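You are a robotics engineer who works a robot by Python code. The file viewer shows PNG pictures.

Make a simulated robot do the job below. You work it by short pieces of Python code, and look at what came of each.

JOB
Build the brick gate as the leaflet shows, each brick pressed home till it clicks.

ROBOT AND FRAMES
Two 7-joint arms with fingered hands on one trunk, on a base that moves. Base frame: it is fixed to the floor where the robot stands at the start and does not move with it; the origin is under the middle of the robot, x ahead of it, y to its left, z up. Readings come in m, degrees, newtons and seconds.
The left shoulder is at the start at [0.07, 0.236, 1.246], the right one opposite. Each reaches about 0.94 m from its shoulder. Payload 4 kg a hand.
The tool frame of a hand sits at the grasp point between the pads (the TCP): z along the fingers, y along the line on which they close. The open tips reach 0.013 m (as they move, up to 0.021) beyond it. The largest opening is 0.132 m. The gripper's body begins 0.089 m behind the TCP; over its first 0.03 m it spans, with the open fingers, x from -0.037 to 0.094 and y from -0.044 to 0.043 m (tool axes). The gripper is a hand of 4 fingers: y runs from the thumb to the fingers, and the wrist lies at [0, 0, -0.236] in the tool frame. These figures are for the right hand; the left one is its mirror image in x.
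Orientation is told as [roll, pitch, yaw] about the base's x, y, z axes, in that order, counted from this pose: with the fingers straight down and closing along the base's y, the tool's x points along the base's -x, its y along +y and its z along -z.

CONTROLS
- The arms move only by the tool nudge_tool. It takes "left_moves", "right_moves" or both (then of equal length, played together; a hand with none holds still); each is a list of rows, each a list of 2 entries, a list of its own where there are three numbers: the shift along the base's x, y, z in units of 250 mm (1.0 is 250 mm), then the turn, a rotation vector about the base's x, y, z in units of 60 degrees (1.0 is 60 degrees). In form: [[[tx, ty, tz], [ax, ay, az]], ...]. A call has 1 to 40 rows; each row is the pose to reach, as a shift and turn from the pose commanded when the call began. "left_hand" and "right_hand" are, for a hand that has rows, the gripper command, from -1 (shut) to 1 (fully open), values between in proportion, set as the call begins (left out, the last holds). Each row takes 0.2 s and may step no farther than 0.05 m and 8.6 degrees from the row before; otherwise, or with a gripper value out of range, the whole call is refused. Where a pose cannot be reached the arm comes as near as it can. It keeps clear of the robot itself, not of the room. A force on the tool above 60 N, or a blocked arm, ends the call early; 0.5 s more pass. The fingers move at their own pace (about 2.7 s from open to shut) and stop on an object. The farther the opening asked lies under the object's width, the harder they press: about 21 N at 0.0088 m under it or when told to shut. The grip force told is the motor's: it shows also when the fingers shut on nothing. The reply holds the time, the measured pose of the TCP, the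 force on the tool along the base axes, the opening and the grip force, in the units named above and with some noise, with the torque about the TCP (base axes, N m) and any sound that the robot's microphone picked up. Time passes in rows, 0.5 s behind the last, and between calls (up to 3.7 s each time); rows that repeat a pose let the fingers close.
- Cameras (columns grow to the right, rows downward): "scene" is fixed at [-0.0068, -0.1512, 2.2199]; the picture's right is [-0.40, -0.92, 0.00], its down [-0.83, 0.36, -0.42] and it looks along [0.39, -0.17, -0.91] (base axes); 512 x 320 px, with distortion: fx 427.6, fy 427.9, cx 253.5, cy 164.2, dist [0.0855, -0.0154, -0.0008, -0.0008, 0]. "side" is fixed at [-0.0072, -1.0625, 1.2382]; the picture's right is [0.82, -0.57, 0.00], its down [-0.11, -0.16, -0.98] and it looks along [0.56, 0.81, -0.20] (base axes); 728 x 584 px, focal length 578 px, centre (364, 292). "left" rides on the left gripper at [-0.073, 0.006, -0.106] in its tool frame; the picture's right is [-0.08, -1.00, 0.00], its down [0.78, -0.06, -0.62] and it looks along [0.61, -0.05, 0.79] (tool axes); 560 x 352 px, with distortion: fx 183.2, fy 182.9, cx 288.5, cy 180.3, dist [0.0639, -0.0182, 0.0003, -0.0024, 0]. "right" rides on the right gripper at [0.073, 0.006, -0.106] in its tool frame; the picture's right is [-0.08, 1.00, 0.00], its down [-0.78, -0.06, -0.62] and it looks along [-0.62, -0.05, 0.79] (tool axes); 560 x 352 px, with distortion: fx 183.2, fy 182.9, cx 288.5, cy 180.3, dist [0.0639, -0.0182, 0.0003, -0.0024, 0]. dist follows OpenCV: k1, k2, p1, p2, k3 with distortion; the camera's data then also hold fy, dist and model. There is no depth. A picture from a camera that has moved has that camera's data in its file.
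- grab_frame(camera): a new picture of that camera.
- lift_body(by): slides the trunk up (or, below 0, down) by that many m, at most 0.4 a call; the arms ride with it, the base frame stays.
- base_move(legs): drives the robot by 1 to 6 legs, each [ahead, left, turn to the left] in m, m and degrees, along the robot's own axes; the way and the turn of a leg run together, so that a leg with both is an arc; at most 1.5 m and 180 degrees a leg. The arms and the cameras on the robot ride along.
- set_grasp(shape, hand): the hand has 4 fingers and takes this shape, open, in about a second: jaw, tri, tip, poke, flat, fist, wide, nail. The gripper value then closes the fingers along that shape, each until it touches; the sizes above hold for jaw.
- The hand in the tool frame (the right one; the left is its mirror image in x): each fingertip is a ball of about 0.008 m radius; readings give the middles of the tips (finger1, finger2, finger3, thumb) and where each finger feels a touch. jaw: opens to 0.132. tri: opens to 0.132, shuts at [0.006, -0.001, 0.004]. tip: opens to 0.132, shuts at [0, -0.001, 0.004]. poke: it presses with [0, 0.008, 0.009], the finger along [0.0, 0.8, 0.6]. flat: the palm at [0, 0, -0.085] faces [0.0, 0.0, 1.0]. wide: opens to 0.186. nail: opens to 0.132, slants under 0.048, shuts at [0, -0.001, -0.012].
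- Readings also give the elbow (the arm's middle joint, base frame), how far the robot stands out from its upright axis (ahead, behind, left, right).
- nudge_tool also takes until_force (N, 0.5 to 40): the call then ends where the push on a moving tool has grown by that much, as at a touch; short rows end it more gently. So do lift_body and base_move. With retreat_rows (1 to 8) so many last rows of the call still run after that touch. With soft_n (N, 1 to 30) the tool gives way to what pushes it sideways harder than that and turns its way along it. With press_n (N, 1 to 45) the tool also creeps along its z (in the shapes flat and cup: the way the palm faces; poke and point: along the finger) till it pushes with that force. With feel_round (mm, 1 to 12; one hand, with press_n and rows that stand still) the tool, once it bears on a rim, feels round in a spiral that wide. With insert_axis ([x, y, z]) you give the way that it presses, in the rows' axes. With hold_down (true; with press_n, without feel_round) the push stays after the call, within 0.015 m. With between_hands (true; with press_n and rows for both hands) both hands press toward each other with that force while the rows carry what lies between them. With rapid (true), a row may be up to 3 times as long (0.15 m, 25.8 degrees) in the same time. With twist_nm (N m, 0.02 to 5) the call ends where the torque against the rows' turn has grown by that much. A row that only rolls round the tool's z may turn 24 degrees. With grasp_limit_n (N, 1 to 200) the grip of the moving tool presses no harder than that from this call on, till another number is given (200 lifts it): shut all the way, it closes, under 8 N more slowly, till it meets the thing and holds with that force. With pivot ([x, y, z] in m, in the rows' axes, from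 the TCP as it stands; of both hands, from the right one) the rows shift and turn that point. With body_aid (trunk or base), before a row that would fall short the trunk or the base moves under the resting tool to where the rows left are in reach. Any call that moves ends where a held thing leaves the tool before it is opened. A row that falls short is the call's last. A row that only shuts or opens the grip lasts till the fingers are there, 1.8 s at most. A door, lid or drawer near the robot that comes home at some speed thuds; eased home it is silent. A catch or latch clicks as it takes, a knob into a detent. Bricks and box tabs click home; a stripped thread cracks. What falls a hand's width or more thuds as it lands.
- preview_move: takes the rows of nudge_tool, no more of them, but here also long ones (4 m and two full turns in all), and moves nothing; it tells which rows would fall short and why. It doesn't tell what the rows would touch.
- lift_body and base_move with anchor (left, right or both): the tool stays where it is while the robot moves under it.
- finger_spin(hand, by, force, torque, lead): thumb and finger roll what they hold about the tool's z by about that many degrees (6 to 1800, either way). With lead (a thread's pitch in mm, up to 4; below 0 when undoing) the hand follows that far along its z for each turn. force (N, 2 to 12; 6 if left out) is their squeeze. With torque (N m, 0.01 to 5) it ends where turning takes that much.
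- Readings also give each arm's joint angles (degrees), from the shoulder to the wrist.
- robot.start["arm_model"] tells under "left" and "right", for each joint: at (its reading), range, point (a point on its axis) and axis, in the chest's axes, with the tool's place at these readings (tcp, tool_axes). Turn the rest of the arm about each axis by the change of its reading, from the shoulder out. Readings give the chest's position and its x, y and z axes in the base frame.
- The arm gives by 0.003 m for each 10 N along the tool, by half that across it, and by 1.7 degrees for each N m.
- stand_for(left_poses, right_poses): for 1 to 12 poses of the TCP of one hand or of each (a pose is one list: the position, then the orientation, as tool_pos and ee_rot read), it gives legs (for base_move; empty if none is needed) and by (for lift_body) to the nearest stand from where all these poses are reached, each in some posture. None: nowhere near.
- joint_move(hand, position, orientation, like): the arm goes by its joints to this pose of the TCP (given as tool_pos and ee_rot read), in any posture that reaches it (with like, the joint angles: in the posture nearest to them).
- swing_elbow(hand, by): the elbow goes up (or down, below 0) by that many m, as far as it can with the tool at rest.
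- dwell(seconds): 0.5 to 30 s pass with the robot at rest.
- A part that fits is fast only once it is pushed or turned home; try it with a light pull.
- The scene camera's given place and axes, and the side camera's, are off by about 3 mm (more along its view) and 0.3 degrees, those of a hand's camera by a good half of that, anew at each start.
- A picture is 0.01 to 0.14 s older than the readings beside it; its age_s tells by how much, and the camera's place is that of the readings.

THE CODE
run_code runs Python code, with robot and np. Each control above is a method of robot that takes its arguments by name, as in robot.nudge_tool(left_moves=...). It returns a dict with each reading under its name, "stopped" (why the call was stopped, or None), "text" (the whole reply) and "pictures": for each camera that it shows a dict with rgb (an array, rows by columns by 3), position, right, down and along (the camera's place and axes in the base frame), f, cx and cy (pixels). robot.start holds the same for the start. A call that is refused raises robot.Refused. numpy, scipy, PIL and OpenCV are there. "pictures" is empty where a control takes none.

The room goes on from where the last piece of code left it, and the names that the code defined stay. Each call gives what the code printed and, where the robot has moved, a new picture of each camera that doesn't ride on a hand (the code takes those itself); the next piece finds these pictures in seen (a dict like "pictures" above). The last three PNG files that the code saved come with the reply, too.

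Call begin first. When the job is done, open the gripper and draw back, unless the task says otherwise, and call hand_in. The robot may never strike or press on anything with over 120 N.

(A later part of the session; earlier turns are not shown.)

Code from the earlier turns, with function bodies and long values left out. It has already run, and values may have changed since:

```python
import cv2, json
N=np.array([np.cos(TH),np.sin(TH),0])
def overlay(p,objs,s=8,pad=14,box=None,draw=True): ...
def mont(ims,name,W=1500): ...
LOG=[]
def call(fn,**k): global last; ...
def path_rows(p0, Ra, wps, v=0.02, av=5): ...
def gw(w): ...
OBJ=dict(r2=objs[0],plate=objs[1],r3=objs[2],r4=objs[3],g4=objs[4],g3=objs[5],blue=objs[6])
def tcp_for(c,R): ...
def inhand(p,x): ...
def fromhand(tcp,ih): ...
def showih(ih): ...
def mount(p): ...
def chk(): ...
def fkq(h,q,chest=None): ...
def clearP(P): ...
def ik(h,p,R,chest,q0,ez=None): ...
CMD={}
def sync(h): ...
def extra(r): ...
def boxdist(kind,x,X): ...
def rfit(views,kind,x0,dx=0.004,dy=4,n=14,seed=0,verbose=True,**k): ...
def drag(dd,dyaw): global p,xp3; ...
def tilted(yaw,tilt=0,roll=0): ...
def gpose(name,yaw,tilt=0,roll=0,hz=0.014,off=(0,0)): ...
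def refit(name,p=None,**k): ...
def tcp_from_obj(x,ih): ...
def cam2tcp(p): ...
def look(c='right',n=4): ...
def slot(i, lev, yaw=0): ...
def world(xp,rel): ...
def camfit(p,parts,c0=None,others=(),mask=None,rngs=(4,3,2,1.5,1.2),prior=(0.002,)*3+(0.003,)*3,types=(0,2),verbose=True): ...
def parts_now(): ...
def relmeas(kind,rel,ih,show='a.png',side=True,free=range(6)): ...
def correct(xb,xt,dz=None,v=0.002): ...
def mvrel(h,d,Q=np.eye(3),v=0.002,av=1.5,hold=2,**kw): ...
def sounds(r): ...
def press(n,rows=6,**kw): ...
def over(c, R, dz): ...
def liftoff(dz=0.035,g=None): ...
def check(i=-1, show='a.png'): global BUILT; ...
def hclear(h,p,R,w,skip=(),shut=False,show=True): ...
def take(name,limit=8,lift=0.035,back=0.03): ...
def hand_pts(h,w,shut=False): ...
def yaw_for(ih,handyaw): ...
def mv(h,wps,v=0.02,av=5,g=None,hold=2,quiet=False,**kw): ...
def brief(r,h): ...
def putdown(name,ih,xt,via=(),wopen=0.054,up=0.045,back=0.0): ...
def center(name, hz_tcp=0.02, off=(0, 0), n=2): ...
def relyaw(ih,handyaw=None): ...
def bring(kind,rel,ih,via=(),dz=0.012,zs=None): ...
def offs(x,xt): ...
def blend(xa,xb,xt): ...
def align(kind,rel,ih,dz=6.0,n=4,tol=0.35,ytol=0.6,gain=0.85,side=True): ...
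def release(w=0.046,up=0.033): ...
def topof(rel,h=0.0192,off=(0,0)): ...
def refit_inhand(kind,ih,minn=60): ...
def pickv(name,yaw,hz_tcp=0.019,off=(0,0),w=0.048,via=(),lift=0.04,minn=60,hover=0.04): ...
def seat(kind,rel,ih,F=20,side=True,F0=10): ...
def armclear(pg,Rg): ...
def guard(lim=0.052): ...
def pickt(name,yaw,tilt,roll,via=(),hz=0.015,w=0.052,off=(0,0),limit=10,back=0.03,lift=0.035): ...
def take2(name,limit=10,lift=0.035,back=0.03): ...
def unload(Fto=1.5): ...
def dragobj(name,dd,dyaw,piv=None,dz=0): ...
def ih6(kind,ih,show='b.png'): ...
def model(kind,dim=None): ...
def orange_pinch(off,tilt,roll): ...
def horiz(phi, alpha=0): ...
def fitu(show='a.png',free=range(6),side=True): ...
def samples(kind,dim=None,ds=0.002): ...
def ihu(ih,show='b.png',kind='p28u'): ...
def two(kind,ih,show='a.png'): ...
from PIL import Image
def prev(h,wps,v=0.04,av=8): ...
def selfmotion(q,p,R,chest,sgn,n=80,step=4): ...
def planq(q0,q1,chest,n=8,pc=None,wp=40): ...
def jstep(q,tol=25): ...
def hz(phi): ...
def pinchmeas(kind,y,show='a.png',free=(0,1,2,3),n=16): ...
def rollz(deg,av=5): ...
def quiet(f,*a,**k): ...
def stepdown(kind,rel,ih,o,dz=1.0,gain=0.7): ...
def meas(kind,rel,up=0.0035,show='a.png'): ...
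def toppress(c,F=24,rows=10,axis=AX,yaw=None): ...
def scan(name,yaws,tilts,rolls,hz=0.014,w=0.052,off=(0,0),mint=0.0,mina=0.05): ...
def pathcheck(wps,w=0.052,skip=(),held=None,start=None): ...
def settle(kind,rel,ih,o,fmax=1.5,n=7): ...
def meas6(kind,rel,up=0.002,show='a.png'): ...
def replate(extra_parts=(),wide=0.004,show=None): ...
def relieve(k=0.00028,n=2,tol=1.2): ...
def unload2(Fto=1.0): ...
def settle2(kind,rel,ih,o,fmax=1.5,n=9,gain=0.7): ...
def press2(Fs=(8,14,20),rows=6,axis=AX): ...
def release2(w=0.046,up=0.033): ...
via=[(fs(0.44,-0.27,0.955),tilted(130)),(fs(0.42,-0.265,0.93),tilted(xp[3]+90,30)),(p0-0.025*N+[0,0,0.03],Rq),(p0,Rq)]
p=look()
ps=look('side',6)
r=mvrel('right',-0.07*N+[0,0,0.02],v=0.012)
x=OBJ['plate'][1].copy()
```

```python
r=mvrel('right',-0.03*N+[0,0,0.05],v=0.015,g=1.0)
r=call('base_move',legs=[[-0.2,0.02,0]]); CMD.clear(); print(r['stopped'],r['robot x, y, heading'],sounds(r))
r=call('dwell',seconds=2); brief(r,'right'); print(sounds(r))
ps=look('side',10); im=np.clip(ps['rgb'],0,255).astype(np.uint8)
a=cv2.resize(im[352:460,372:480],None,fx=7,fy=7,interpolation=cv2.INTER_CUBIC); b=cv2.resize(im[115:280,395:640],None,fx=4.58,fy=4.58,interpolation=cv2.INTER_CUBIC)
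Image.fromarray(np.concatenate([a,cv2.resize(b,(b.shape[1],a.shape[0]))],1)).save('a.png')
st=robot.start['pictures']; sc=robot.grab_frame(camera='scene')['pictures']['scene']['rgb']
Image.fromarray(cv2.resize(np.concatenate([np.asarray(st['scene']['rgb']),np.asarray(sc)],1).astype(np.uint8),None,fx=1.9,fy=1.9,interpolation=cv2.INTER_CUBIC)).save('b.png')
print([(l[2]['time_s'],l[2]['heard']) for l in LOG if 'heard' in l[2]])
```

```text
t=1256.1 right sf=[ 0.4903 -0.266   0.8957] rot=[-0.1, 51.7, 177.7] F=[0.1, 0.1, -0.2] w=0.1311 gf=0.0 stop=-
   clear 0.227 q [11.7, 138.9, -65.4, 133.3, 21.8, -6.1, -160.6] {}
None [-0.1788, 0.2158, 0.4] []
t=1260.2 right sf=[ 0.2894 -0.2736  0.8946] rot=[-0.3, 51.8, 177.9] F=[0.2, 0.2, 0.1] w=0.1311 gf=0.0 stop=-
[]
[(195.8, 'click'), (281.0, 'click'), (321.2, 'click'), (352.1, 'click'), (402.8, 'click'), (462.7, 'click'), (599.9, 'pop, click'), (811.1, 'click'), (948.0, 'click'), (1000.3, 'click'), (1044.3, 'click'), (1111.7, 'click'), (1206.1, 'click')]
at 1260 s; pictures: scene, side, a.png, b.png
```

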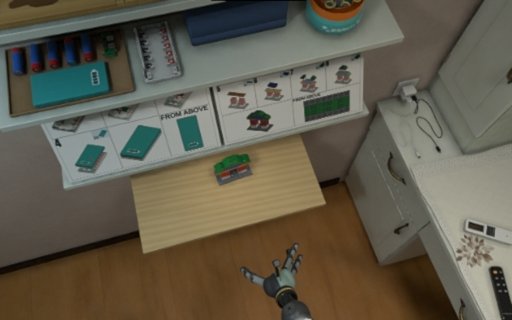

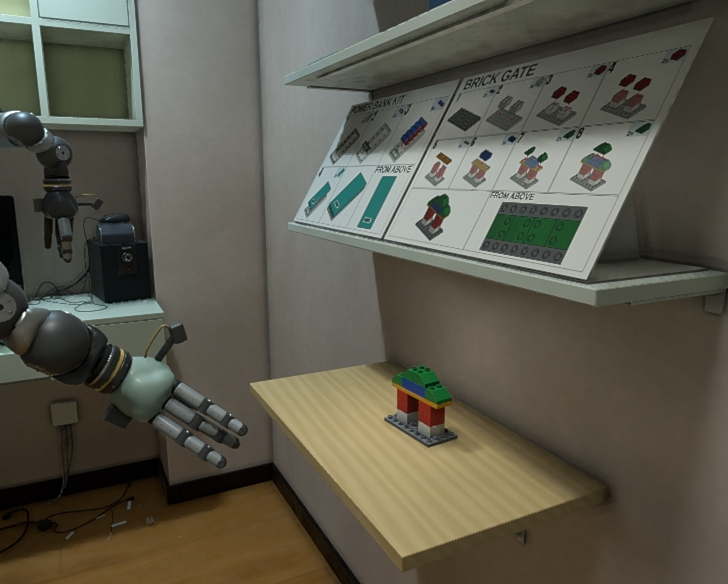

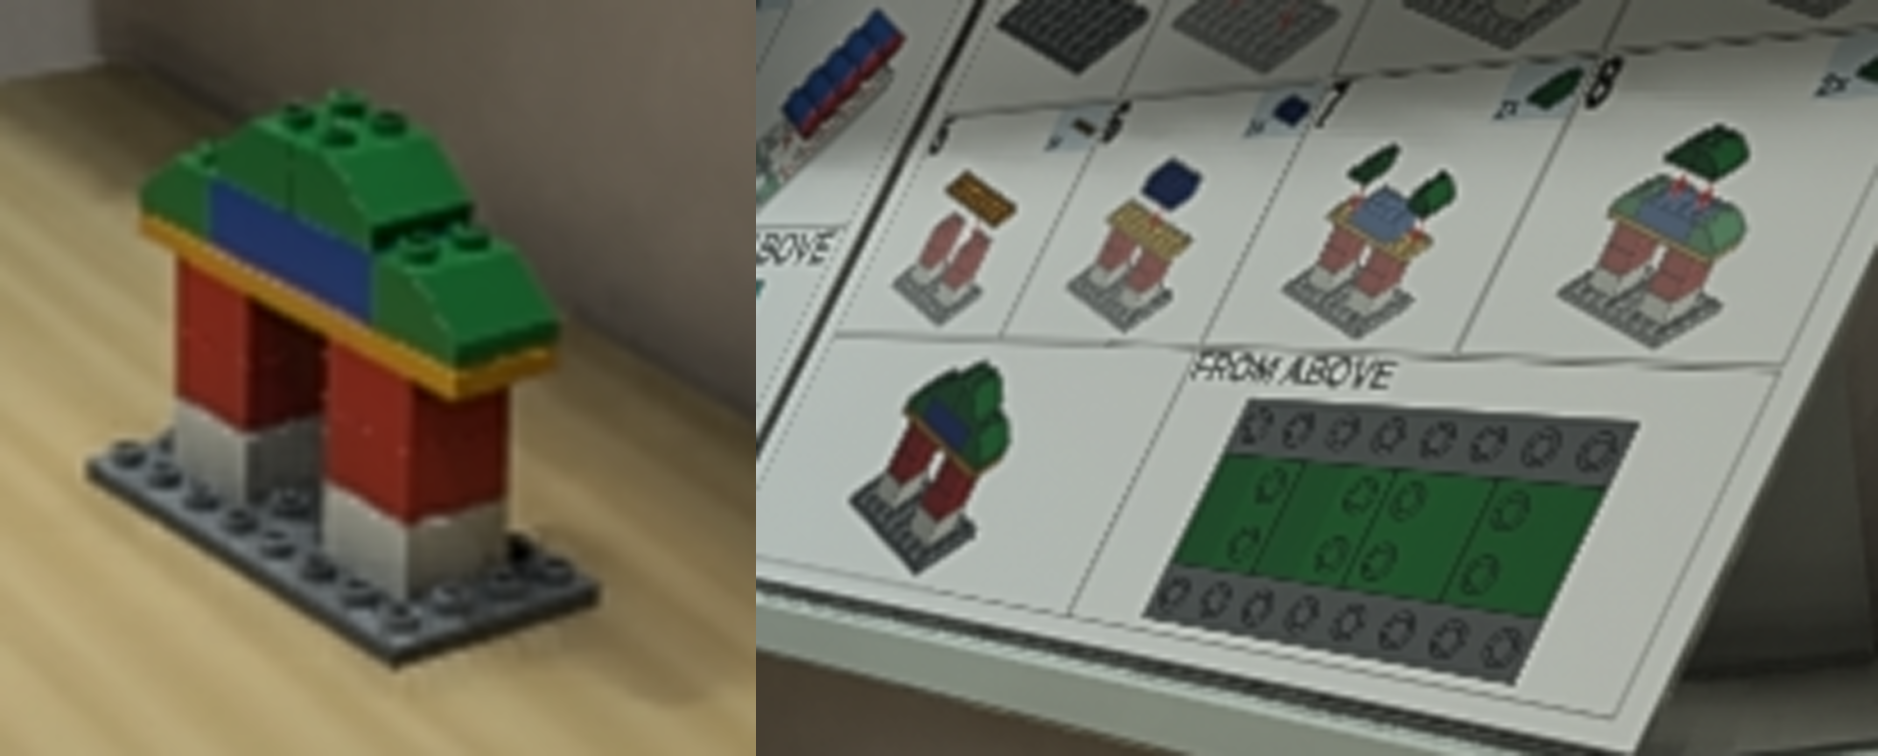

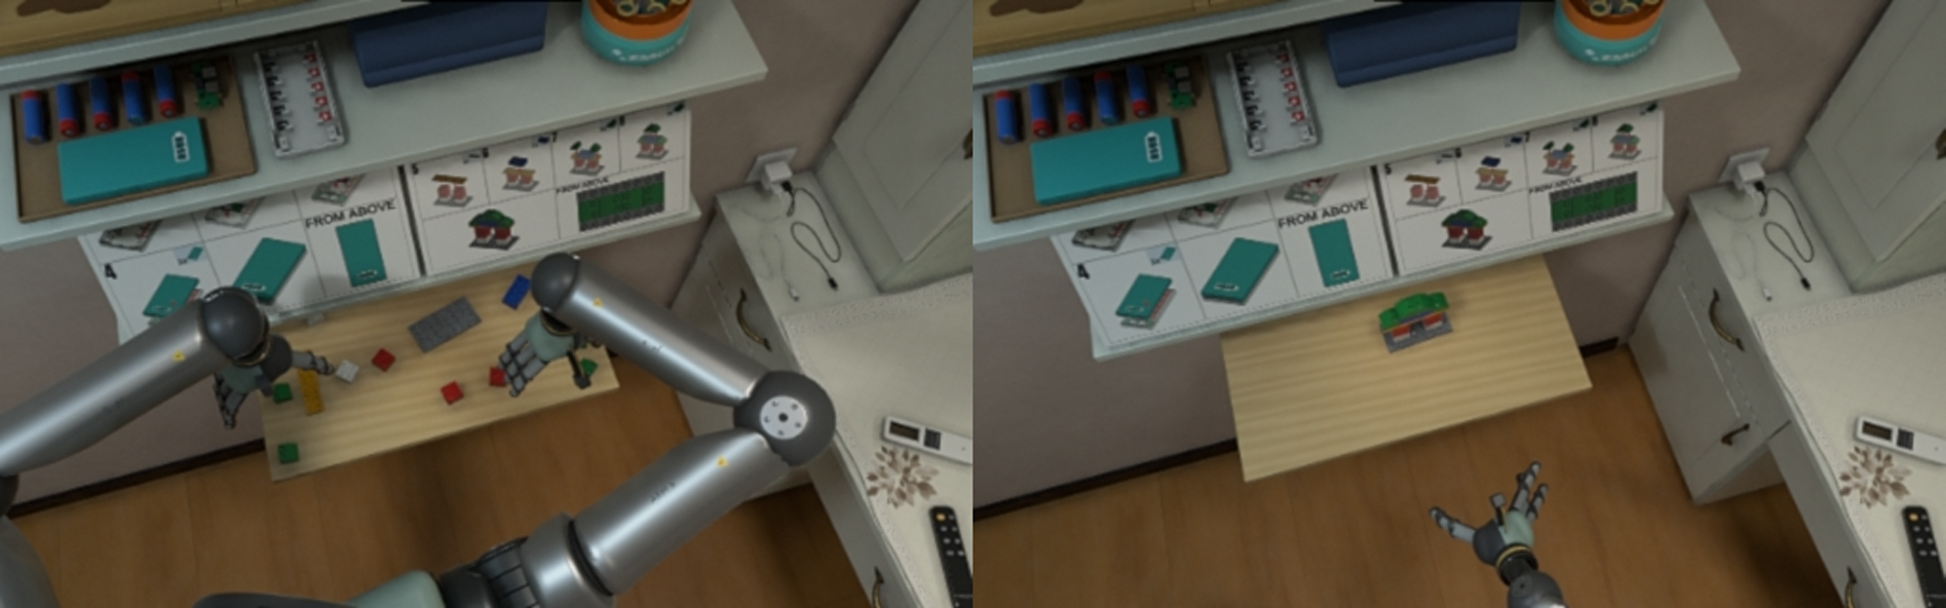

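Request:
hand_in()

```text
Handed in.
```

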